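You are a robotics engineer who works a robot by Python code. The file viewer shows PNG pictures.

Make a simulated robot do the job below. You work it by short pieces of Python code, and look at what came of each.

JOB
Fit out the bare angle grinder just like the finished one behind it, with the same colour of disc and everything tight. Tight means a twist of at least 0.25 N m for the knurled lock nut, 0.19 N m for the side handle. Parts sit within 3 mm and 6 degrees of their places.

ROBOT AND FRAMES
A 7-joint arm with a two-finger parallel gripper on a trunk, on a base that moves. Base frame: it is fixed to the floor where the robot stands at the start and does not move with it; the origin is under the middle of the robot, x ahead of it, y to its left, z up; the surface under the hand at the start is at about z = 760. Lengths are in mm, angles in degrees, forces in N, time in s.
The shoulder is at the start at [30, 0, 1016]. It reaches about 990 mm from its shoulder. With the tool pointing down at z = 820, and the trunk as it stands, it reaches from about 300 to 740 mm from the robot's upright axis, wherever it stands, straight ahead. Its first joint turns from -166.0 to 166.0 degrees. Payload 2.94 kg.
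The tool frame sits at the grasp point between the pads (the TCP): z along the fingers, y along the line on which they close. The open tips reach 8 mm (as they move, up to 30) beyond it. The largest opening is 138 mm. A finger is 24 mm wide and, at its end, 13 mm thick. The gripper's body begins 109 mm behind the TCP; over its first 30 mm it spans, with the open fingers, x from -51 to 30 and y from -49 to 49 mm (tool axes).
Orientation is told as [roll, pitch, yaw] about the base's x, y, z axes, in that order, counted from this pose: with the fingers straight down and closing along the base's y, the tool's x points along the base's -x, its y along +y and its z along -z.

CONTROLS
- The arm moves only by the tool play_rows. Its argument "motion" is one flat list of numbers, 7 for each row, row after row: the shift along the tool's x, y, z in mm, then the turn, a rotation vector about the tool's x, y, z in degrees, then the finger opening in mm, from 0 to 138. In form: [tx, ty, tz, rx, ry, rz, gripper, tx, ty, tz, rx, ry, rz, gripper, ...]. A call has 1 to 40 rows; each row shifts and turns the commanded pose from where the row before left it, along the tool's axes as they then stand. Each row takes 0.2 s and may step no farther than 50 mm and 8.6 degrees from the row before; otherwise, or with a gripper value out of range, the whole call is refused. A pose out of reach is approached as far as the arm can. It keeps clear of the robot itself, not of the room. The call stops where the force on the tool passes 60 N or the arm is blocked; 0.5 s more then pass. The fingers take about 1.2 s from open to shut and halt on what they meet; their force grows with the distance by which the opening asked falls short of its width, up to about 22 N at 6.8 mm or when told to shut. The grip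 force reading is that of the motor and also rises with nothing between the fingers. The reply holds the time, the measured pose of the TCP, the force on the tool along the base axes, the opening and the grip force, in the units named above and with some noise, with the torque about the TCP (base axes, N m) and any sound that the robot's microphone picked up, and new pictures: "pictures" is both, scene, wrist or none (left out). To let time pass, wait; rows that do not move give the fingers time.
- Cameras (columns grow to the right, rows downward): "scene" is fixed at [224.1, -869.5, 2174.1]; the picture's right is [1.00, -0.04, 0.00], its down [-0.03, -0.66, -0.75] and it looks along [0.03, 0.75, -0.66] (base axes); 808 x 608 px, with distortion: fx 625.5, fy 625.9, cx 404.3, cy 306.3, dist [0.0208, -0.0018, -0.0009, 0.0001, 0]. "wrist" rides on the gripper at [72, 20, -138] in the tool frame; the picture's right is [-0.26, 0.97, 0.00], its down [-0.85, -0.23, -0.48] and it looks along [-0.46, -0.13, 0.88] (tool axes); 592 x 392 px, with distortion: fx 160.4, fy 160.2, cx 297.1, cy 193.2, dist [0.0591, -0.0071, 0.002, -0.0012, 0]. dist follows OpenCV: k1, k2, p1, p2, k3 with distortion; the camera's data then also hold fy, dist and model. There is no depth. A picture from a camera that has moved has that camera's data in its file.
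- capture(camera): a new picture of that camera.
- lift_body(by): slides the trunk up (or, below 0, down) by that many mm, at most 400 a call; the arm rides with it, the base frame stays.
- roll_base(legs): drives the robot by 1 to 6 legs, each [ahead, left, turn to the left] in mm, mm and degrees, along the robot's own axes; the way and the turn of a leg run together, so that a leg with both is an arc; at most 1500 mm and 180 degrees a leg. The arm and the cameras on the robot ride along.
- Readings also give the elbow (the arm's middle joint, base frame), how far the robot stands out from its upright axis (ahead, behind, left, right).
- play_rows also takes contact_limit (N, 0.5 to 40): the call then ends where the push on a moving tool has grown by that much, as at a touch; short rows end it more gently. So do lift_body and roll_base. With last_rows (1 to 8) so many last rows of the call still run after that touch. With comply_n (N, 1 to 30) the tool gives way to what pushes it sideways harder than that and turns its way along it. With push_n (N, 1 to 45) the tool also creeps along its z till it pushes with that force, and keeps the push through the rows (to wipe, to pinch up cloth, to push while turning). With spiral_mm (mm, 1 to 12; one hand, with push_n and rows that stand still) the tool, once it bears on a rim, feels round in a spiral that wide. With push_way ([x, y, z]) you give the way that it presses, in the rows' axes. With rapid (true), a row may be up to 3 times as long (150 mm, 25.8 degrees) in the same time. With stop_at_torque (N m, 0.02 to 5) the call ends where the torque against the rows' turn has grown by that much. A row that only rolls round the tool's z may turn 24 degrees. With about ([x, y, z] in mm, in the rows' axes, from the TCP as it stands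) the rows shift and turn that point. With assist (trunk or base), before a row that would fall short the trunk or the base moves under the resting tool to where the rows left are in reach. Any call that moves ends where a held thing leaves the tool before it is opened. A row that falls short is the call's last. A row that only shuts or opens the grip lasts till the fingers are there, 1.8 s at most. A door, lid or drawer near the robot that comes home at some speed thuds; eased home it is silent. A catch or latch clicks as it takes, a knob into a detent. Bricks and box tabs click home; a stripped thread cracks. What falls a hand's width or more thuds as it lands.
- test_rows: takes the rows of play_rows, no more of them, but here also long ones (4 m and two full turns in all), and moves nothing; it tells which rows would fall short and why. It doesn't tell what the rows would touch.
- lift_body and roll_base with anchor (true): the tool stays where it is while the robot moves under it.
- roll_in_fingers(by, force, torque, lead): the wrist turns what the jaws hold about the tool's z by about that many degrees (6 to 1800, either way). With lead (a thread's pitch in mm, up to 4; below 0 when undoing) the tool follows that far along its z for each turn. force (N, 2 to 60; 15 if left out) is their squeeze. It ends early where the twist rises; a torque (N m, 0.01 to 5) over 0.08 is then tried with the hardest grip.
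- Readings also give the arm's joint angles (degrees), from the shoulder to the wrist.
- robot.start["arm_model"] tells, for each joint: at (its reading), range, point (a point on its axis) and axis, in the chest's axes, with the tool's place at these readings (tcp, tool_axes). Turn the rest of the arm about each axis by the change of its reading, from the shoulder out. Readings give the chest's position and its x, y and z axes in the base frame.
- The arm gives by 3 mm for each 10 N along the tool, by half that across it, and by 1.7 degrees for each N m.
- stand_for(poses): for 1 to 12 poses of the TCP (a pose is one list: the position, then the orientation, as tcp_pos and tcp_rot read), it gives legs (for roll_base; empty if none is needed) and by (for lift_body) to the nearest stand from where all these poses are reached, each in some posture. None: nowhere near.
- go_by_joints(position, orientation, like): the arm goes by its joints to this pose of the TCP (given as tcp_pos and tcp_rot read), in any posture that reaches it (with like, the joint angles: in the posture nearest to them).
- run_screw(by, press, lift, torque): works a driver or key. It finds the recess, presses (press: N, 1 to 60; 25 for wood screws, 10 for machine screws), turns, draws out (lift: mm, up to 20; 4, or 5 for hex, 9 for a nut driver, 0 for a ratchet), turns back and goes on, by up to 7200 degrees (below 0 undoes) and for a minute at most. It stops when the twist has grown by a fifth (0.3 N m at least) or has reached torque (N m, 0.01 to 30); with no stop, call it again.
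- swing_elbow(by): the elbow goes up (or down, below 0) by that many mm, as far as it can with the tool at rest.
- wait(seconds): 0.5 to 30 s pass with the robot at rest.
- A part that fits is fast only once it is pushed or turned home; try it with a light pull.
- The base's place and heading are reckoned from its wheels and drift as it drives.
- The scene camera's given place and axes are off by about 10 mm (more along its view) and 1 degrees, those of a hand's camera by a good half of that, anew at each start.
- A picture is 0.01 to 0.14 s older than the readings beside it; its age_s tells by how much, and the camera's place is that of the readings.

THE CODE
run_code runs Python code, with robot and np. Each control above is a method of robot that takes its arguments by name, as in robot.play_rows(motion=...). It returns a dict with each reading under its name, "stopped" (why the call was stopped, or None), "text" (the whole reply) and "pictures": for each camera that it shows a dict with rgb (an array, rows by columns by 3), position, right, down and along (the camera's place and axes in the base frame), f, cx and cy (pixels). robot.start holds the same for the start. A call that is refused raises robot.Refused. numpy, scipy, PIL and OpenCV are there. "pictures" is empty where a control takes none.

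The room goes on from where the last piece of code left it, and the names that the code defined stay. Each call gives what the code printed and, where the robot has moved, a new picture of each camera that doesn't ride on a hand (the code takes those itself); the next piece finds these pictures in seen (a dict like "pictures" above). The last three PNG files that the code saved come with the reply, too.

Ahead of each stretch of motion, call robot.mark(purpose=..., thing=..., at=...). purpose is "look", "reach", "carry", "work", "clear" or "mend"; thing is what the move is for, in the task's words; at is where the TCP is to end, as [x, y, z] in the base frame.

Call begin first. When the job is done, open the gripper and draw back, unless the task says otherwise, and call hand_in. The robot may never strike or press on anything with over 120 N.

Request:
begin()

```text
The code runs in /workdir/runs/start0.
time: 0.0
tcp_pos: [341.2, 265.3, 952.6]
tcp_rot: [0.1, 0.0, 0.0]
force: [0.1, 1.1, 0.7]
torque: [0.01, 0.01, 0.02]
grip_width: 138.1
gripper_force: 0.0
joint angles: [-35.8, 8.7, 5.2, 110.9, -0.9, 60.4, 41.3]
elbow: [100.0, 54.2, 1369.7]
trunk travel left (down, up): [-236.0, 217.0]
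robot x, y, heading: [-0.6, 2.2, -0.3]
stands out: [392.0, 283.0, 359.0, 283.0]
chest position: [-0.4, -0.9, 1016.4]
chest axes: [[1.0, 0.0, 0.0], [0.0, 1.0, 0.0], [0.0, 0.0, 1.0]]
at 0 s; pictures: scene
```

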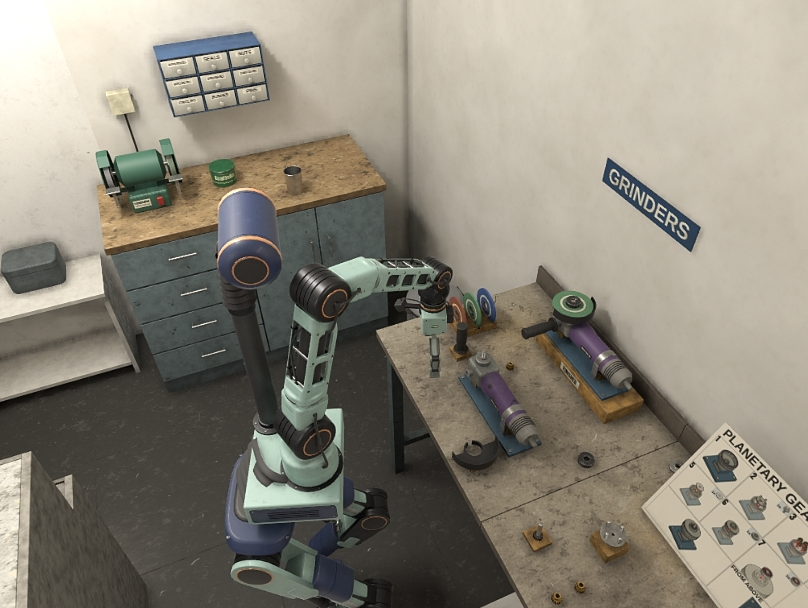

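```python
from PIL import Image
import cv2, os
print(robot.start.keys())
print(robot.start['arm_model'])
s=robot.capture(camera='scene')
print(s.keys())
w=robot.capture(camera='wrist')
print(w['text'])
for k,v in w['pictures']['wrist'].items():
    if k!='rgb': print(k,v)
for k,v in s['pictures']['scene'].items():
    if k!='rgb': print(k,v)
S0=s['pictures']['scene']; W0=w['pictures']['wrist']
def crop(p,box,sc,name):
    im=Image.fromarray(p['rgb'] if isinstance(p,dict) else p).crop(box)
    im=im.resize((int(im.width*sc),int(im.height*sc)),Image.LANCZOS); im.save(name)
crop(S0,(410,260,670,490),4,'a.png')
crop(W0,(0,0,592,392),2,'b.png')
```

```text
dict_keys(['stopped', 'text', 'time', 'tcp_pos', 'tcp_rot', 'force', 'torque', 'grip_width', 'gripper_force', 'joint angles', 'elbow', 'trunk travel left (down, up)', 'robot x, y, heading', 'stands out', 'chest position', 'chest axes', 'pictures', 'arm_model'])
{'at': [-35.75, 8.66, 5.18, 110.91, -0.85, 60.43, 41.29], 'range': [[-164.0, 164.0], [-84.0, 118.0], [-147.0, 147.0], [2.0, 147.0], [-164.0, 164.0], [-115.0, 115.0], [-172.0, 172.0]], 'point': [[30.0, 0.0, -140.0], [30.0, 0.0, 0.0], [43.2, 9.5, 106.8], [99.5, 53.8, 350.8], [185.7, 128.9, 325.3], [341.3, 265.6, 208.0], [341.3, 265.7, 138.0]], 'axis': [[0.0, 0.0, -1.0], [-0.5843, 0.8116, 0.0], [0.1222, 0.088, 0.9886], [-0.6543, 0.7561, 0.0136], [0.6536, 0.5744, -0.4929], [-0.6598, 0.7514, 0.0007], [0.0001, 0.001, -1.0]], 'slides': [False, False, False, False, False, False, False], 'tcp': [341.3, 265.9, -64.0], 'tool_axes': [[-1.0, 0.0, -0.0001], [0.0, 1.0, 0.001], [0.0001, 0.001, -1.0]]}
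dict_keys(['stopped', 'text', 'taken', 'pictures'])
taken
position [ 268.2  284.4 1089.2]
right [0.261  0.9654 0.001 ]
down [ 0.849  -0.2301  0.4756]
along [ 0.4594 -0.1233 -0.8797]
f 160.4
cx 297.1
cy 193.2
fy 160.2
dist [ 0.0591 -0.0071  0.002  -0.0012  0.    ]
model radial
age_s 0.02
position [ 224.1 -869.5 2174.1]
right [ 0.9991 -0.0418  0.    ]
down [-0.0275 -0.6569 -0.7535]
along [ 0.0315  0.7528 -0.6575]
f 625.5
cx 404.3
cy 306.3
fy 625.9
dist [ 0.0208 -0.0018 -0.0009  0.0001  0.    ]
model radial
age_s 0.023
at 0 s; pictures: a.png, b.png
```

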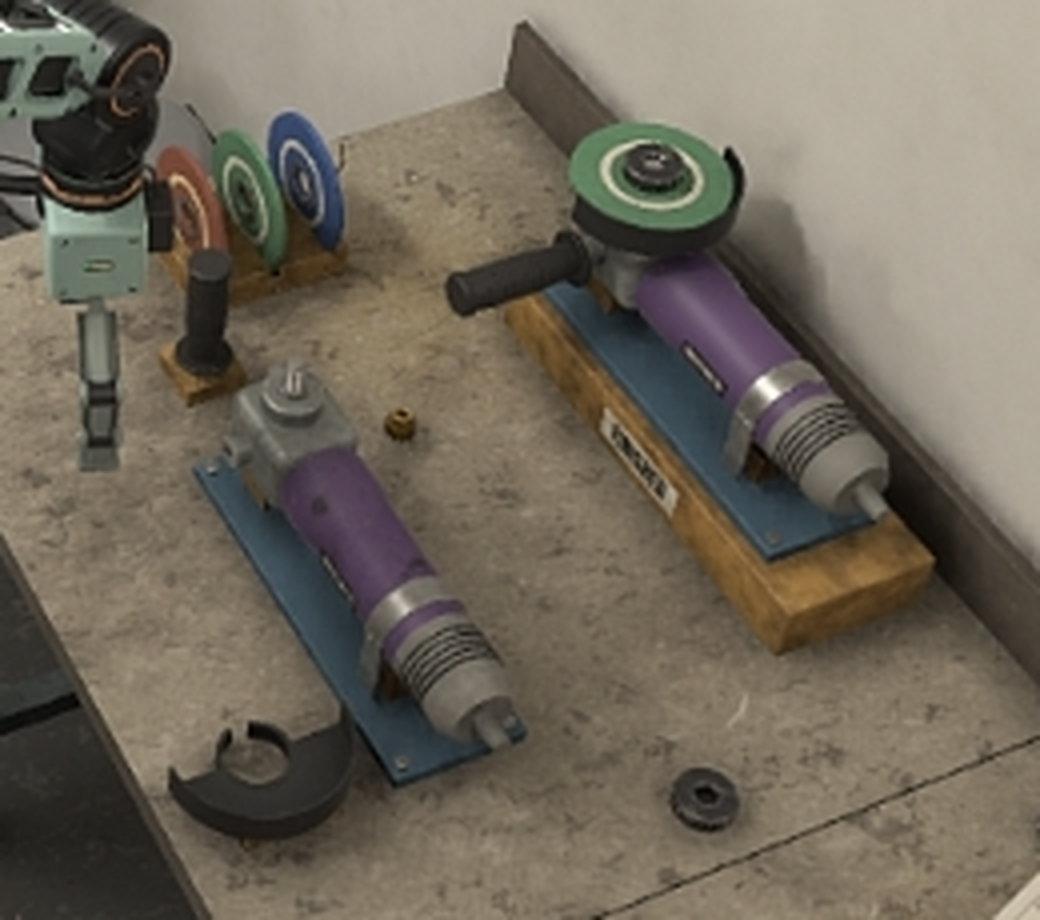

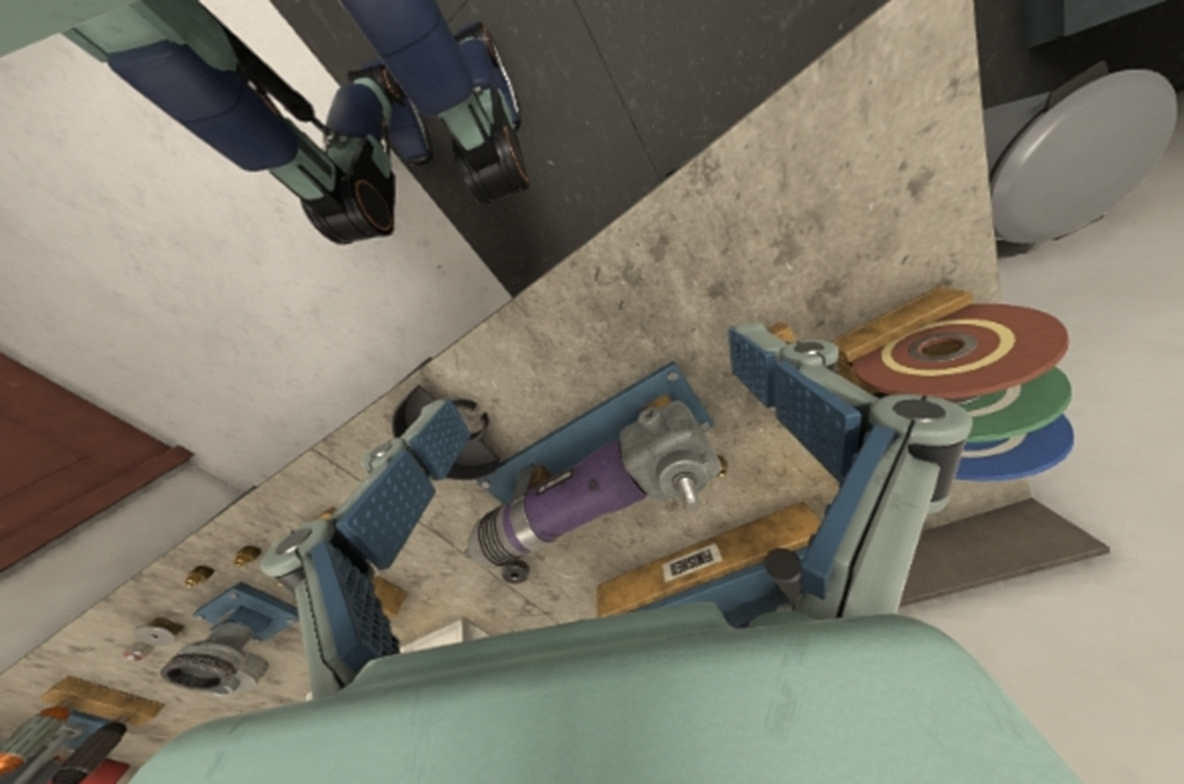

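```python
def avg(cam,n=8):
    ps=[robot.capture(camera=cam)['pictures'][cam] for _ in range(n)]
    p=dict(ps[-1]); p['rgb']=np.clip(np.mean([q['rgb'].astype(float) for q in ps],0)+.5,0,255).astype(np.uint8)
    for k in ('position','right','down','along'):
        p[k]=np.mean([q[k] for q in ps],0)
    return p
S0=avg('scene',12); W0=avg('wrist',12)
def crop(p,box,sc,name,g=1.0):
    a=p['rgb'] if isinstance(p,dict) else p
    a=(255*(a/255.)**g).astype(np.uint8)
    im=Image.fromarray(a).crop(box)
    im=im.resize((int(im.width*sc),int(im.height*sc)),Image.BICUBIC); im.save(name)
crop(S0,(515,275,625,365),10,'a.png',.7)
crop(S0,(435,280,535,390),9,'b.png',.7)
crop(S0,(440,415,610,485),7,'c.png',.7)
```

```text
at 0 s; pictures: a.png, b.png, c.png
```

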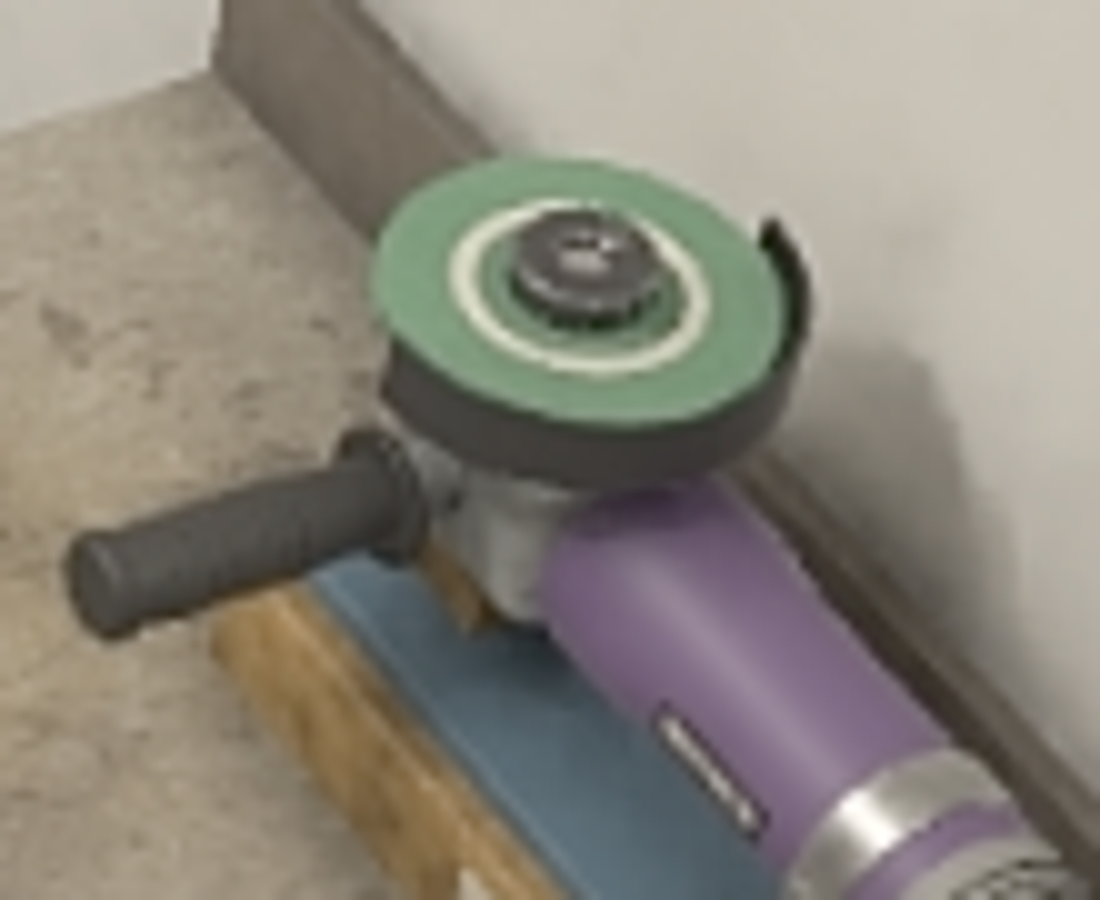

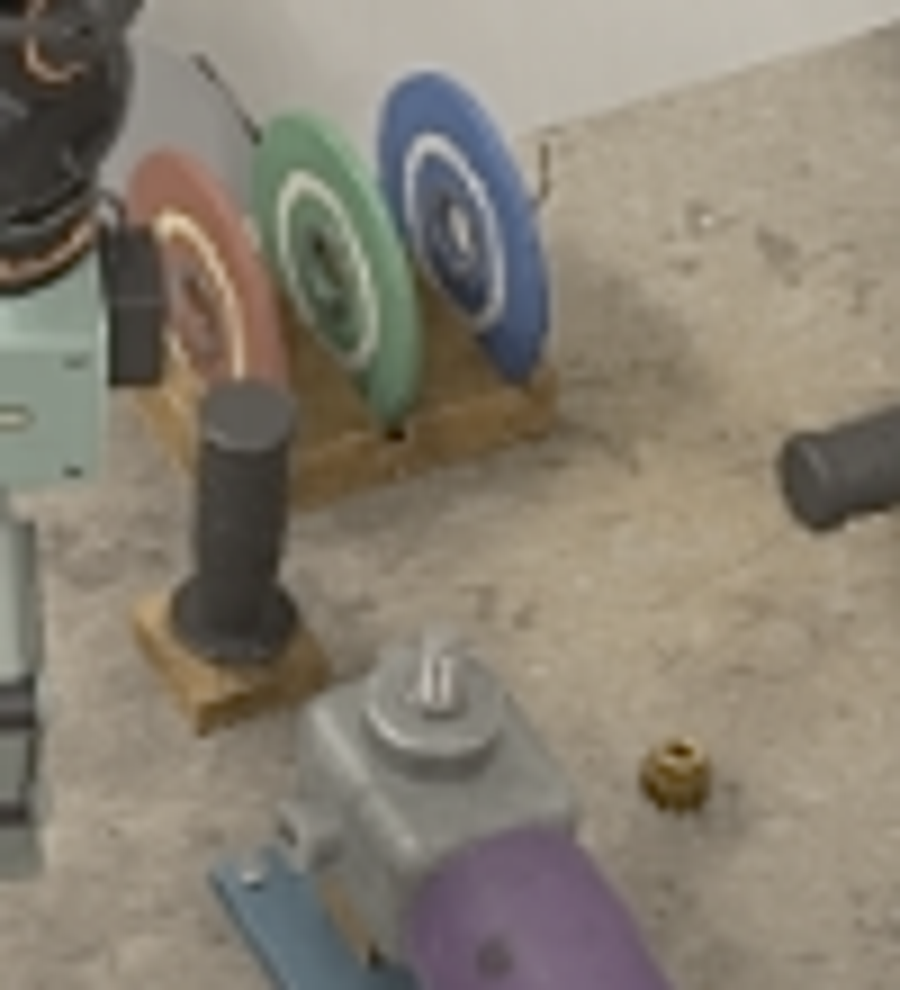

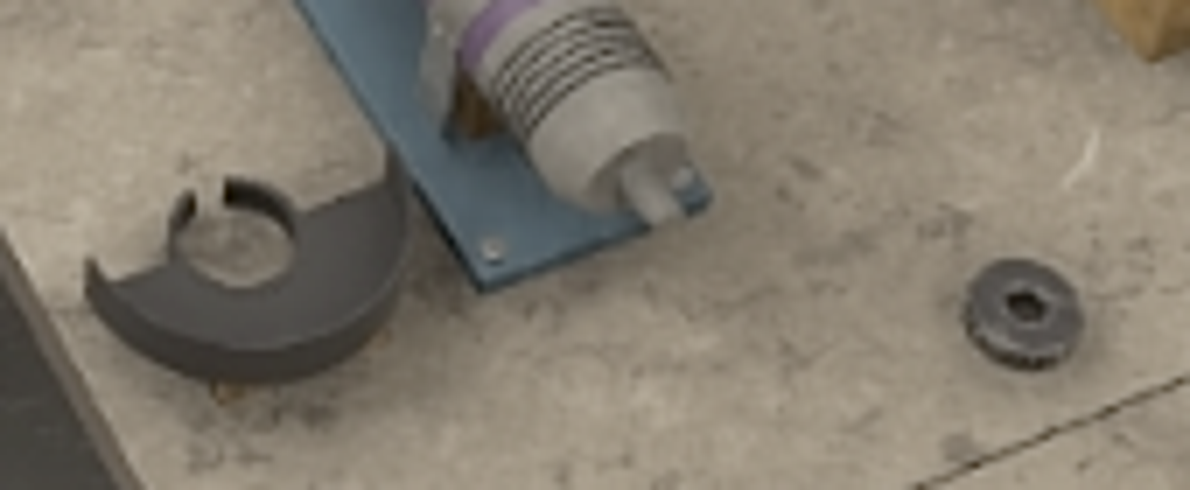

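```python
from scipy.spatial.transform import Rotation as Rot
np.set_printoptions(precision=2,suppress=True,linewidth=150)
def KD(p): return np.array([[p['f'],0,p['cx']],[0,p['fy'],p['cy']],[0,0,1]]),np.array(p['dist'],float)
def RC(p): return np.array([p['right'],p['down'],p['along']],float)
def ray(p,uv):
    K,D=KD(p)
    x=cv2.undistortPointsIter(np.array([[uv]],float),K,D,None,None,(3,100,1e-9))[0,0]
    d=RC(p).T@np.array([x[0],x[1],1]); return d/np.linalg.norm(d)
def onz(p,uv,z):
    d=ray(p,uv); o=np.array(p['position']); return o+d*(z-o[2])/d[2]
def proj(p,P):
    P=np.atleast_2d(np.array(P,float)); K,D=KD(p)
    c=(P-np.array(p['position']))@RC(p).T
    return cv2.projectPoints(c,np.zeros(3),np.zeros(3),K,D)[0][:,0]
def tri(*obs):
    A=np.zeros((3,3));b=np.zeros(3)
    for p,uv in obs:
        d=ray(p,uv);M=np.eye(3)-np.outer(d,d);A+=M;b+=M@np.array(p['position'])
    P=np.linalg.solve(A,b)
    return P,[proj(p,P)[0]-uv for p,uv in obs]
def un(box,sc,x,y): return ((x+.5)/sc+box[0]-.5,(y+.5)/sc+box[1]-.5)
crop(W0,(280,165,390,275),9,'a.png',.8)
crop(W0,(185,180,295,300),9,'b.png',.7)
crop(W0,(400,130,550,250),7,'c.png',.8)
```

```text
at 0 s; pictures: a.png, b.png, c.png
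```

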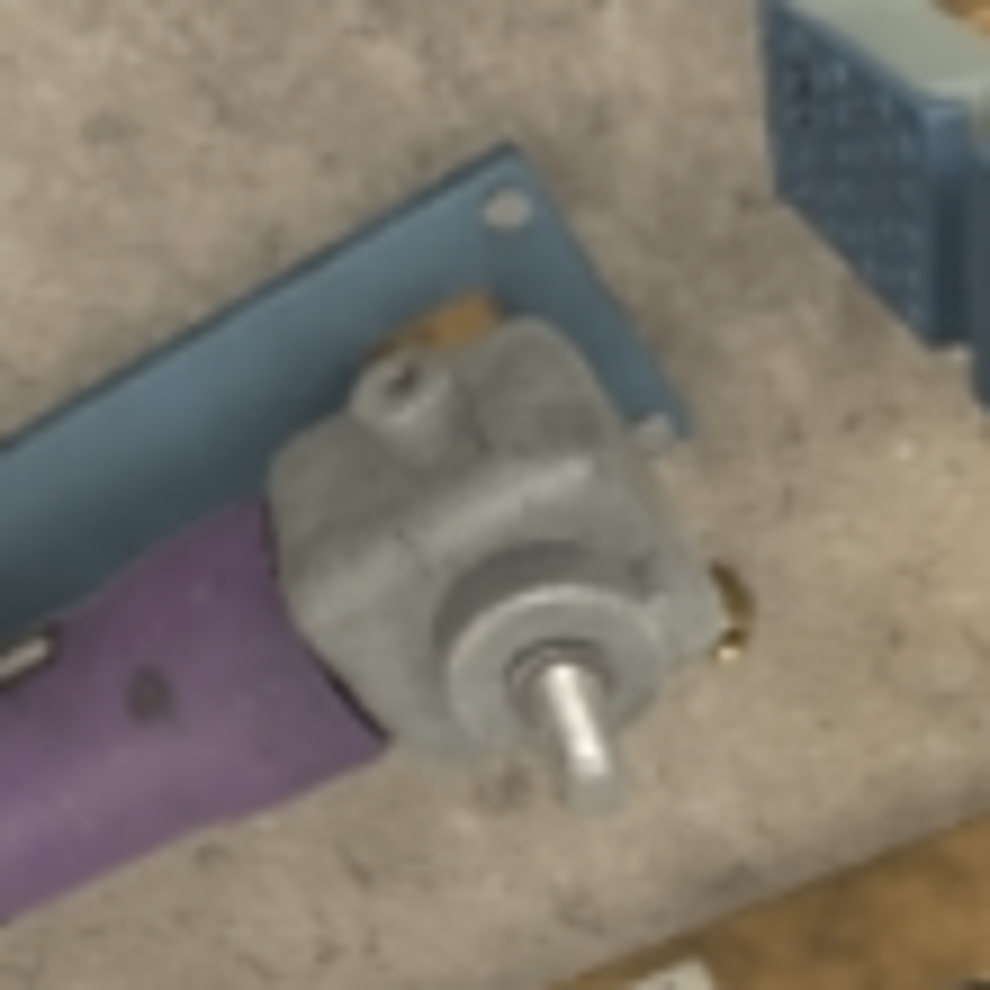

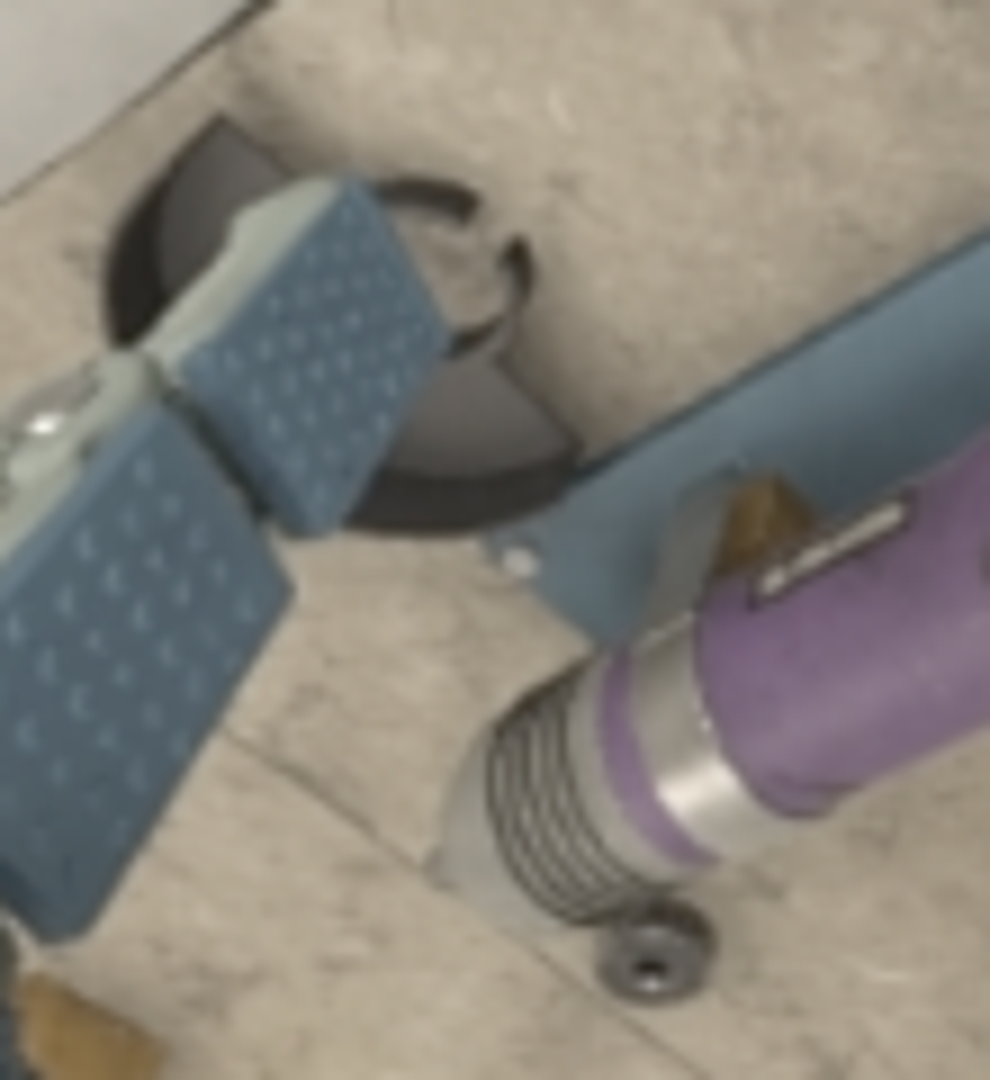

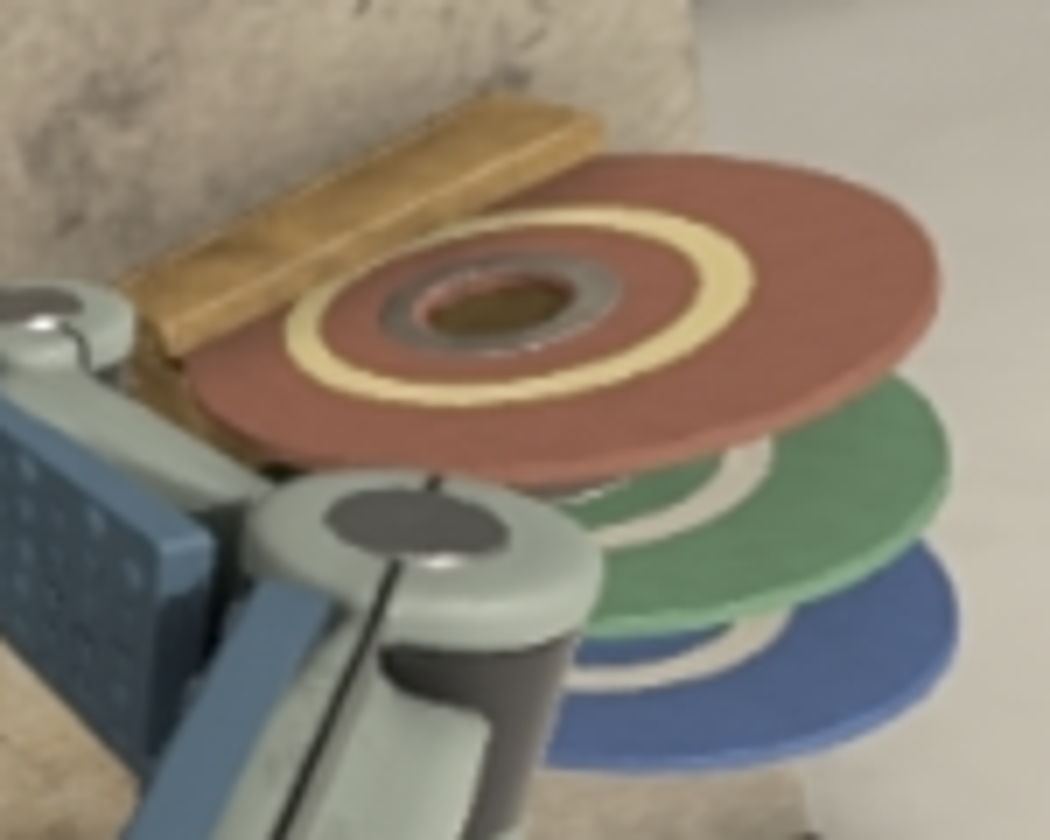

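```python
bA=(515,275,625,365); bB=(435,280,535,390); bC=(440,415,610,485)
wA=(280,165,390,275); wB=(185,180,295,300); wC=(400,130,550,250)
pairs={
'screwFL':(un(bB,9,252,872),un(wA,9,507,208)),
'cornerFL':(un(bB,9,208,872),un(wA,9,512,148)),
'spindletop':(un(bB,9,440,643),un(wA,9,598,792)),
'spindlebase':(un(bB,9,436,700),un(wA,9,560,685)),
'hole':(un(bB,9,288,830),un(wA,9,402,380)),
'screwRL':(un(bC,7,492,250),un(wB,9,518,562)),
'nut':(un(bC,7,1024,305),un(wB,9,652,963)),
'guardtipL':(un(bC,7,90,260),un(wB,9,215,122)),
'guardtipR':(un(bC,7,392,150),un(wB,9,575,478)),
'gapL':(un(bC,7,190,195),un(wB,9,472,205)),
'gapR':(un(bC,7,230,182),un(wB,9,518,245)),
'brass':(un(bB,9,678,755),un(wA,9,715,620)),
}
for k,(a,b) in pairs.items():
    P,e=tri((S0,a),(W0,b)); print(k,P,e, onz(S0,a,765),onz(W0,b,765))
crop(S0,(500,480,660,608),7,'a.png',.8)
crop(W0,(0,250,200,392),6,'b.png',.8)
crop(W0,(280,230,450,330),7,'c.png',.7)
```

```text
screwFL [424.8  325.77 842.71] [array([-5.38,  4.52]), array([6.94, 9.08])] [454.75 413.03 765.  ] [446.61 326.93 765.  ]
cornerFL [411.24 327.65 843.08] [array([-5.3 ,  4.09]), array([6.5 , 8.99])] [439.92 413.65 765.  ] [430.6  330.56 765.  ]
spindletop [479.32 317.49 939.33] [array([-4.15,  7.78]), array([14.33, 13.76])] [532.95 518.39 765.  ] [657.71 322.67 765.  ]
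spindlebase [478.53 316.3  917.31] [array([-4.56,  7.34]), array([12.38, 12.29])] [527.74 490.71 765.  ] [610.02 317.57 765.  ]
hole [429.76 298.62 888.03] [array([-5.65,  5.4 ]), array([ 8.84, 11.1 ])] [469.12 431.68 765.  ] [490.38 292.2  765.  ]
screwRL [523.88  91.75 814.17] [array([-5.74,  4.25]), array([4.19, 6.66])] [552.44 139.46 765.  ] [543.44  56.38 765.  ]
nut [714.2   56.84 805.21] [array([-6.22,  7.38]), array([4.69, 7.6 ])] [751.03 106.31 765.  ] [735.11  24.3  765.  ]
guardtipL [376.    92.08 827.53] [array([-4.85,  1.57]), array([3.78, 6.26])] [396.62 141.15 765.  ] [384.82  46.31 765.  ]
guardtipR [489.76 126.78 830.02] [array([-5.95,  4.18]), array([4.7 , 7.47])] [521.05 188.24 765.  ] [517.59  85.42 765.  ]
gapL [416.42 126.2  814.85] [array([-5.28,  2.4 ]), array([3.84, 6.51])] [438.79 169.96 765.  ] [424.07  96.54 765.  ]
gapR [431.19 131.08 813.63] [array([-5.66,  2.83]), array([4.11, 6.92])] [455.2 175.5 765. ] [438.7  102.78 765.  ]
brass [570.76 370.75 824.19] [array([-4.98,  8.77]), array([11.18,  9.86])] [607.35 461.05 765.  ] [595.78 364.47 765.  ]
at 0 s; pictures: a.png, b.png, c.png
```

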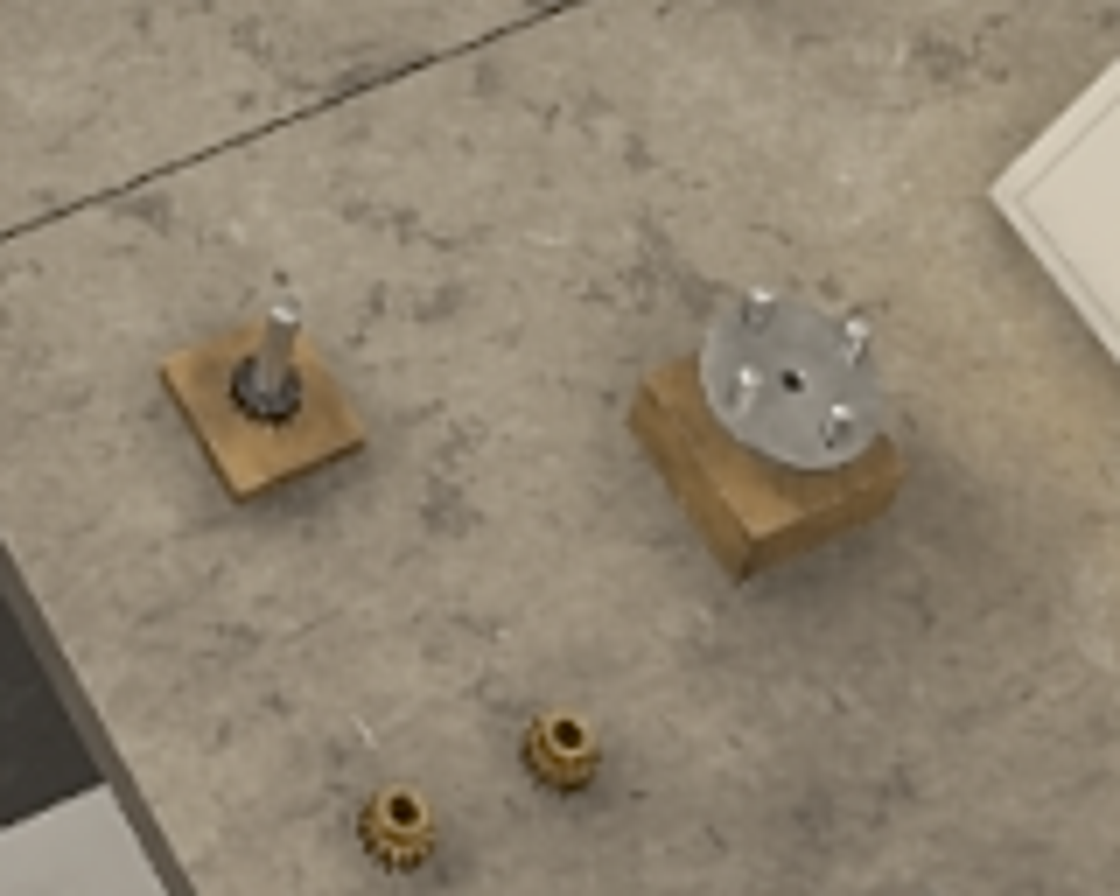

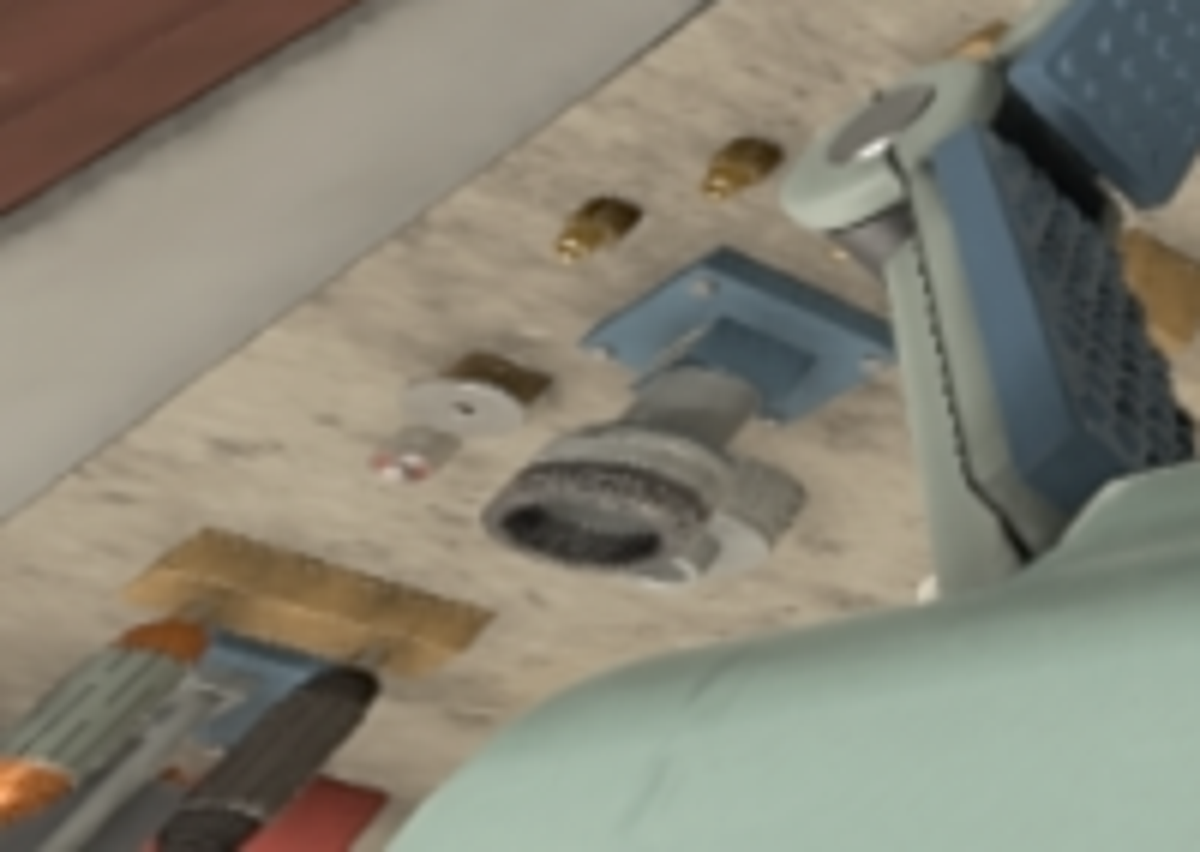

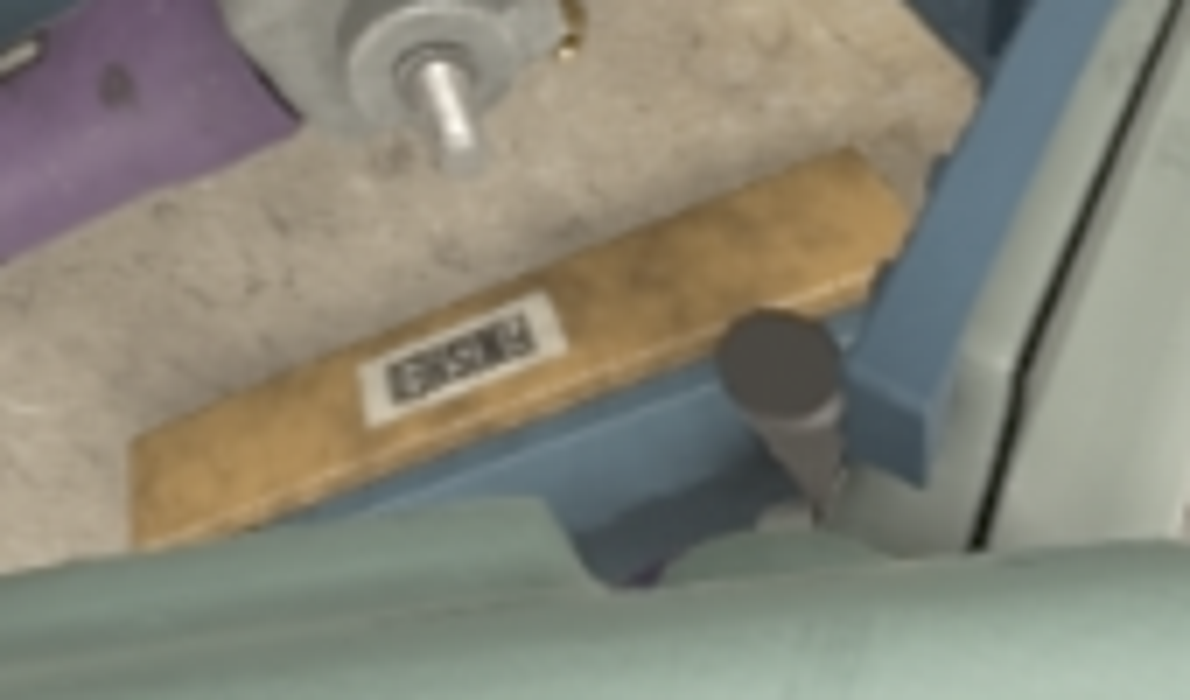

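```python
def mark(p,pts,box,sc,name,g=.8,lines=()):
    a=(255*(p['rgb']/255.)**g).astype(np.uint8)
    im=Image.fromarray(a).crop(box); im=np.array(im.resize((int(im.width*sc),int(im.height*sc)),Image.BICUBIC))
    f=lambda q:((q-np.array(box[:2])+.5)*sc-.5)
    if len(pts):
        for q in f(proj(p,pts)): cv2.drawMarker(im,(int(round(q[0])),int(round(q[1]))),(255,0,0),cv2.MARKER_CROSS,10,1)
    cols=[(255,0,0),(0,255,255),(255,255,0),(255,0,255),(0,255,0)]
    for i,L in enumerate(lines):
        cv2.polylines(im,[np.round(f(proj(p,L))*8).astype(np.int32)],False,cols[i%5],1,cv2.LINE_AA,3)
    if name: Image.fromarray(im).save(name)
    return im
T=np.array(robot.start['tcp_pos'])
pts=[T+[dx,dy,-8] for dx in(-12,12) for dy in(-69,-82,69)]+[T+[0,-49,109],T+[-30,-49,109],T+[51,-49,109],T+[0,0,272]]
mark(S0,pts,(390,250,490,390),8,'a.png')
mark(W0,pts[:6],(150,130,450,300),4,'b.png')
```

```text
at 0 s; pictures: a.png, b.png
```

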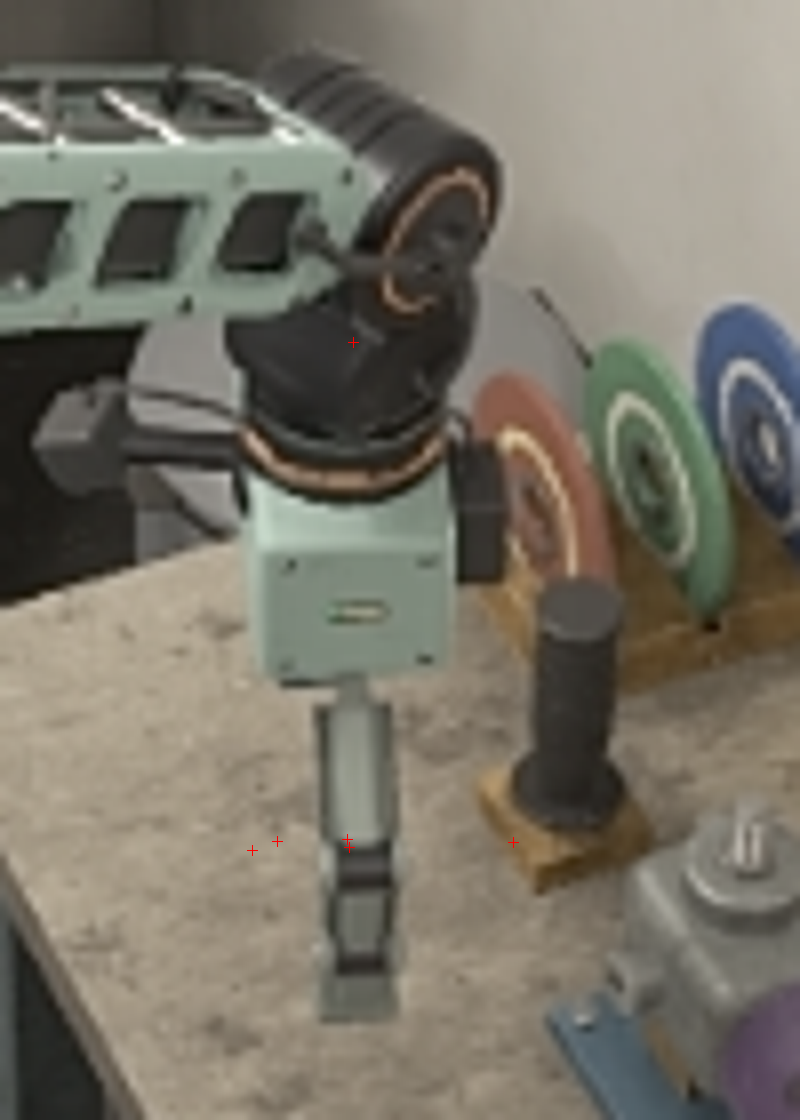

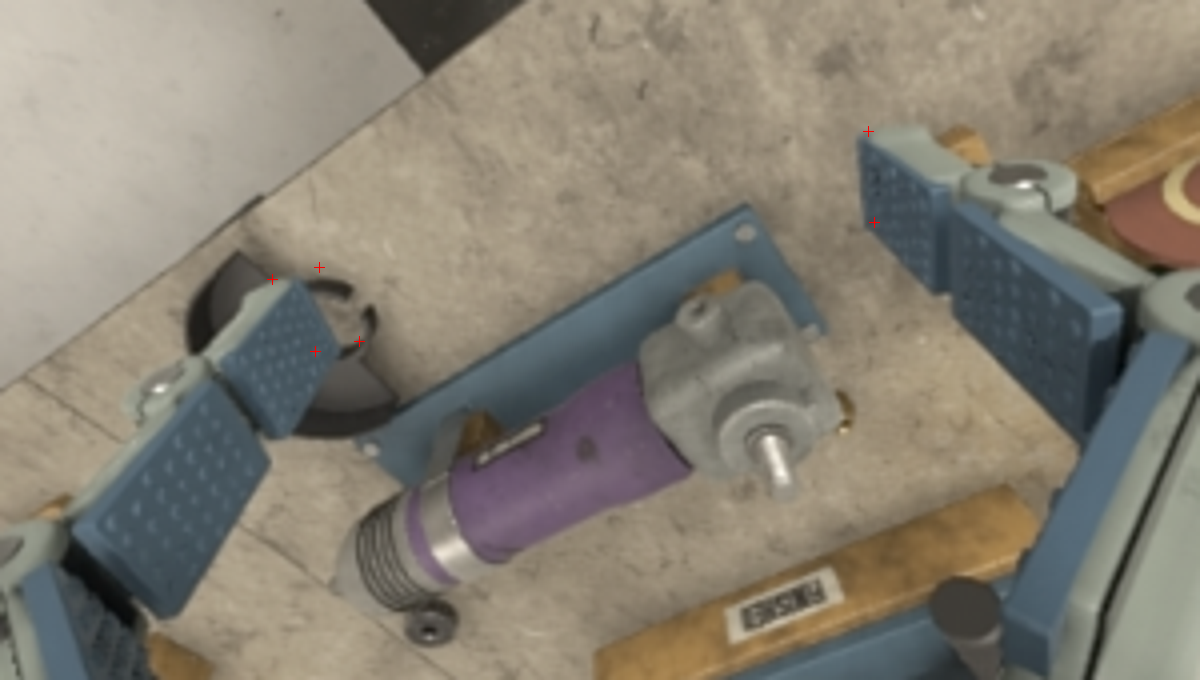

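```python
from scipy.optimize import least_squares
R0=np.diag([-1.,1,-1])
def rpy2R(a): return Rot.from_euler('xyz',a,degrees=True).as_matrix()@R0
def R2rpy(R): return Rot.from_matrix(R@R0).as_euler('xyz',degrees=True)
def orth(M):
    U,_,V=np.linalg.svd(M); return U@V
def corr(p,c):
    q=dict(p); R=orth(RC(p))
    q['position']=np.array(p['position'])+R.T@c[:3]
    R2=Rot.from_rotvec(np.radians(c[3:6])).as_matrix().T@R
    q['right'],q['down'],q['along']=R2; return q
sb=(390,250,490,390); wb=(150,130,450,300)
sk=[(T+[-13,-82,-8],un(sb,8,320,1020)),(T+[13,-82,-8],un(sb,8,398,1020)),(T+[0,-49,109],un(sb,8,356,679))]
wk=[(T+[-12,69,8],un(wb,4,858,138)),(T+[12,69,8],un(wb,4,865,227)),(T+[-12,-69,8],un(wb,4,300,280)),(T+[12,-69,8],un(wb,4,341,352))]
def res(x):
    s=corr(S0,x[:6]); w=corr(W0,x[6:12]); r=[]
    for P,uv in sk: r+=list((proj(s,P)[0]-uv)/1.5)
    for P,uv in wk: r+=list((proj(w,P)[0]-uv)/1.5)
    for k,(a,b) in pairs.items():
        if k in('brass',): continue
        P,e=tri((s,a),(w,b)); r+=list(e[0]/.7)+list(e[1]/.7)
        if k.startswith('screw'): r.append((P[2]-x[12])/1.)
    r+=list(x[:3]/10)+list(x[3:6]/1)+list(x[6:9]/5)+list(x[9:12]/.6)+[(x[12]-768)/5]
    return np.array(r)
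o=least_squares(res,np.r_[np.zeros(12),768]); print(o.x,o.cost)
cS,cW=o.x[:6],o.x[6:12]
s=corr(S0,cS); w=corr(W0,cW)
for k,(a,b) in pairs.items():
    P,e=tri((s,a),(w,b)); print(k,P,e)
def ortho(p,z,x0,x1,y0,y1,sc,name=None,g=.8):
    # picture: up = +x, left = +y
    xs=np.arange(x1,x0,-1/sc); ys=np.arange(y1,y0,-1/sc)
    X,Y=np.meshgrid(xs,ys,indexing='ij'); P=np.c_[X.ravel(),Y.ravel(),np.full(X.size,z)]
    uv=fproj(p,P).reshape(X.shape+(2,)).astype(np.float32)
    im=cv2.remap((255*(p['rgb']/255.)**g).astype(np.uint8),uv[...,0],uv[...,1],cv2.INTER_CUBIC)
    if name: Image.fromarray(im).save(name)
    return im
def fproj(p,P):
    c=(np.atleast_2d(P)-np.array(p['position']))@RC(p).T
    return cproj(p,c)
def cproj(p,c):
    z=np.maximum(c[:,2],1e-3); x=c[:,0]/z;y=c[:,1]/z; r2=x*x+y*y; k1,k2,p1,p2,_=p['dist']
    r2c=np.minimum(r2,7); d=1+k1*r2c+k2*r2c*r2c
    return np.c_[p['f']*(x*d+2*p1*x*y+p2*(r2+2*x*x))+p['cx'],p['fy']*(y*d+p1*(r2+2*y*y)+2*p2*x*y)+p['cy']]
ortho(s,760,200,950,-100,750,1.2,'a.png'); ortho(w,760,200,950,-100,750,1.2,'b.png');
```

```text
[ -7.13  11.86 -16.07  -1.1    0.22   0.94   3.24   6.3   -7.46   0.53   0.02  -0.16 779.22] 19.95612191768879
screwFL [442.83 329.58 779.35] [array([ 0.01, -0.01]), array([-0.01, -0.02])]
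cornerFL [428.98 333.65 775.74] [array([ 0.01, -0.01]), array([-0.01, -0.01])]
spindletop [492.81 308.8  908.56] [array([ 0.32, -0.62]), array([-0.99, -0.92])]
spindlebase [493.48 308.91 882.02] [array([ 0.28, -0.47]), array([-0.68, -0.66])]
hole [446.34 294.26 838.52] [array([-0.12,  0.12]), array([0.16, 0.19])]
screwRL [536.07  65.49 779.53] [array([ 0.33, -0.25]), array([-0.22, -0.35])]
nut [729.57  32.08 774.4 ] [array([-0.04,  0.04]), array([0.03, 0.04])]
guardtipL [380.71  61.96 790.06] [array([-0.48,  0.16]), array([0.33, 0.55])]
guardtipR [501.89 102.18 793.54] [array([-0.06,  0.04]), array([0.05, 0.07])]
gapL [424.88 100.4  773.51] [array([-0.25,  0.12]), array([0.17, 0.28])]
gapR [440.68 106.05 772.19] [array([-0.43,  0.22]), array([0.28, 0.47])]
brass [589.16 367.89 780.8 ] [array([-0.38,  0.71]), array([0.81, 0.69])]
at 0 s; pictures: a.png, b.png
```

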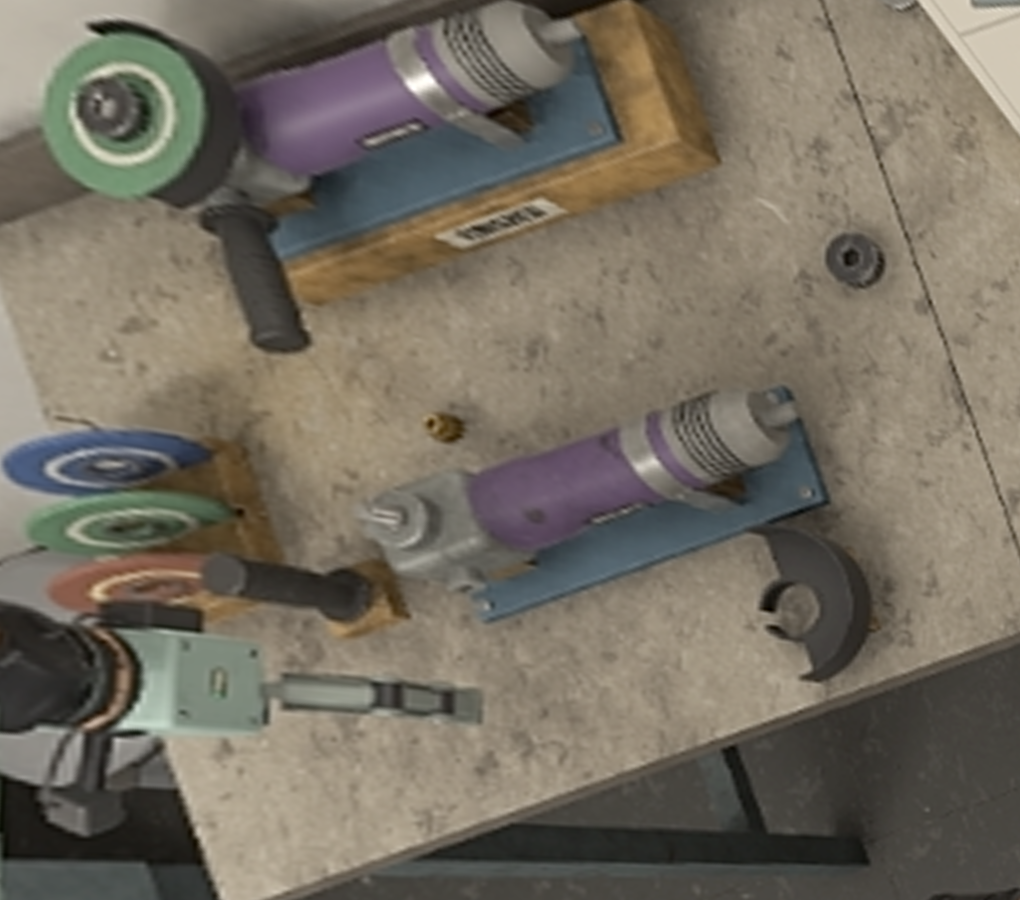

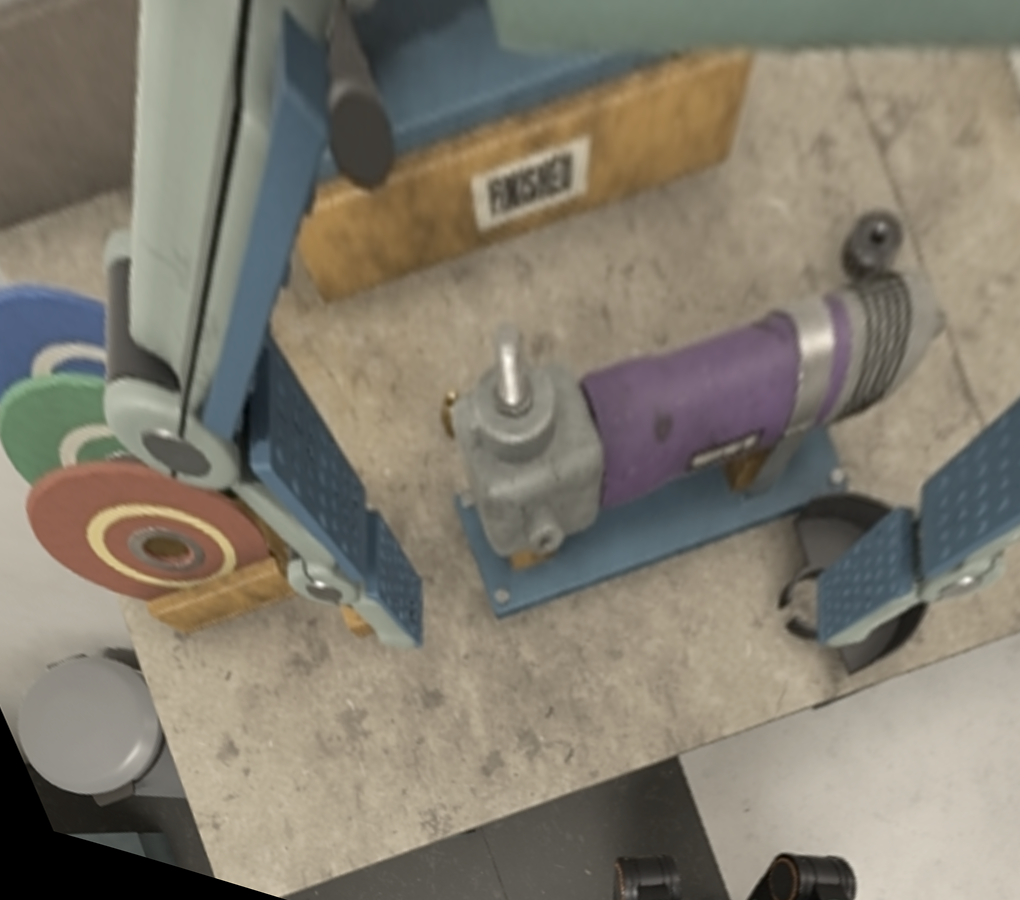

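```python
from scipy.spatial.transform import Slerp
from scipy.interpolate import PchipInterpolator
import pickle
ST={'r':robot.start,'g':138.0}
def upd(r,show=True):
    ST['r']=r
    if show: print('t',r['time'],'pos',r['tcp_pos'],'rot',r['tcp_rot'],'F',r['force'],'M',r['torque'],'w',r['grip_width'],'gf',r['gripper_force'],'stop',r['stopped'],{k:v for k,v in r.items() if k not in robot.start and k!='pictures'})
    return r
def cur(): r=ST['r']; return np.array(r['tcp_pos'],float),rpy2R(r['tcp_rot'])
def rows_from(poses,p0=None,Rs=None):
    p,R=cur()
    if p0 is not None: p,R=p0,Rs
    out=[]
    for q,Q,g in poses:
        out+=list(R.T@(np.array(q)-p))+list(np.degrees(Rot.from_matrix(R.T@Q).as_rotvec()))+[float(g)]
        p,R=np.array(q,float),Q
    return [float(x) for x in out]
def path(wps,step=35,ang=7,start=None):
    p,R=cur() if start is None else start
    P=[p]+[np.array(w[0],float) for w in wps]; Rs=[R]; G=[ST['g']]
    for w in wps:
        Rs.append(Rs[-1] if w[1] is None else w[1]); G.append(G[-1] if w[2] is None else w[2])
    d=[max(np.linalg.norm(P[i+1]-P[i])/step,np.degrees(Rot.from_matrix(Rs[i].T@Rs[i+1]).magnitude())/ang,1e-3) for i in range(len(wps))]
    t=np.r_[0,np.cumsum(d)]; f=PchipInterpolator(t,np.array(P)); sl=Slerp(t,Rot.from_matrix(Rs))
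    n=int(np.ceil(t[-1]))+1
    while True:
        wgt=np.ones(n)
        if n>2: wgt[0]=wgt[-1]=.5
        ts=np.minimum(np.cumsum(wgt)/wgt.sum()*t[-1],t[-1])
        Q=f(np.r_[0,ts])
        if np.linalg.norm(np.diff(Q,axis=0),axis=1).max()<49: break
        n+=1
    return [(f(x),sl(x).as_matrix(),G[min(np.searchsorted(t,x-1e-9),len(G)-1)]) for x in ts]
def go(wps,step=35,ang=7,still=0,show=True,**kw):
    ps=path(wps,step,ang); ps+= [ps[-1]]*still
    r=robot.play_rows(motion=rows_from(ps),**kw); ST['g']=ps[-1][2]
    return upd(r,show)
VIEWS=[]
def view(name,n=8,scene=False):
    p=avg('wrist',n); p['name']=name; r=ST['r']; p['tcp']=np.array(r['tcp_pos']); p['R']=rpy2R(r['tcp_rot']); p['w']=r['grip_width']; p['base']=r['robot x, y, heading']
    if scene: p['scene']=avg('scene',6)
    VIEWS.append(p); return p
W0.update(name='start',tcp=T,R=rpy2R(robot.start['tcp_rot']),w=138.1,base=robot.start['robot x, y, heading'],scene=S0); VIEWS.append(W0)
th=np.radians(19); U=np.array([np.cos(th),np.sin(th),0]); V=np.array([-np.sin(th),np.cos(th),0]); Z=np.array([0,0,1.])
def Rzy(z,y):
    z=np.array(z,float);z/=np.linalg.norm(z);y=np.array(y,float);y=y-z*(y@z);y/=np.linalg.norm(y);return np.c_[np.cross(y,z),y,z]
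def pl(p,R): return [float(x) for x in list(p)+list(R2rpy(R))]
SP=np.array([497,308,875.]); HO=np.array([450,293,830.])
guard=[pl([463,22,810],rpy2R([0,0,19])),pl(SP-60*V+30*Z,rpy2R([0,0,19]))]
nut=[pl([733,30,790],rpy2R([0,0,0])),pl(SP+40*Z,rpy2R([0,0,19]))]
def sf(ps):
    r=robot.stand_for(poses=ps); return r['text']
print('guard',sf(guard)); print('nut',sf(nut))
print('handle',sf([pl([440,440,880],rpy2R([0,0,19])),pl(HO-100*U,Rzy(U,-V)),pl(HO-140*U,Rzy(U,-V))]))
for a in (30,45,60,90,120):
    d=np.cos(np.radians(a))*U-np.sin(np.radians(a))*V
    for sg in (1,-1):
        print('disc',a,sg,sf([pl([490,580,890],Rzy(-Z,-sg*U)),pl(SP-60*d,Rzy(d,sg*Z))]))
print([robot.capture(camera='wrist')['pictures']['wrist']['position'] for i in range(4)])
```

```text
guard legs: []
by: 0.0
nut legs: [[150.0, 0.0, 0.0]]
by: 0.0
code7:55: UserWarning: Gimbal lock detected. Setting third angle to zero since it is not possible to uniquely determine all angles.
  print('handle',sf([pl([440,440,880],rpy2R([0,0,19])),pl(HO-100*U,Rzy(U,-V)),pl(HO-140*U,Rzy(U,-V))]))
handle legs: [[225.0, -75.0, 0.0]]
by: 0.0
disc 30 1 legs: [[75.0, 150.0, 0.0]]
by: 100.0
disc 30 -1 legs: [[75.0, 150.0, 0.0]]
by: 100.0
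disc 45 1 legs: [[150.0, 150.0, 0.0]]
by: 0.0
disc 45 -1 legs: [[150.0, 150.0, 0.0]]
by: 0.0
disc 60 1 legs: [[150.0, 150.0, 0.0]]
by: 0.0
disc 60 -1 legs: [[150.0, 150.0, 0.0]]
by: 0.0
disc 90 1 legs: [[150.0, 150.0, 0.0]]
by: 0.0
disc 90 -1 legs: [[150.0, 150.0, 0.0]]
by: 0.0
disc 120 1 legs: [[75.0, 225.0, 0.0]]
by: 0.0
disc 120 -1 legs: [[75.0, 225.0, 0.0]]
by: 0.0
[array([ 268.2,  284.4, 1089.2]), array([ 268.2,  284.4, 1089.2]), array([ 268.2,  284.4, 1089.2]), array([ 268.2,  284.4, 1089.2])]
at 0 s; pictures: scene
```

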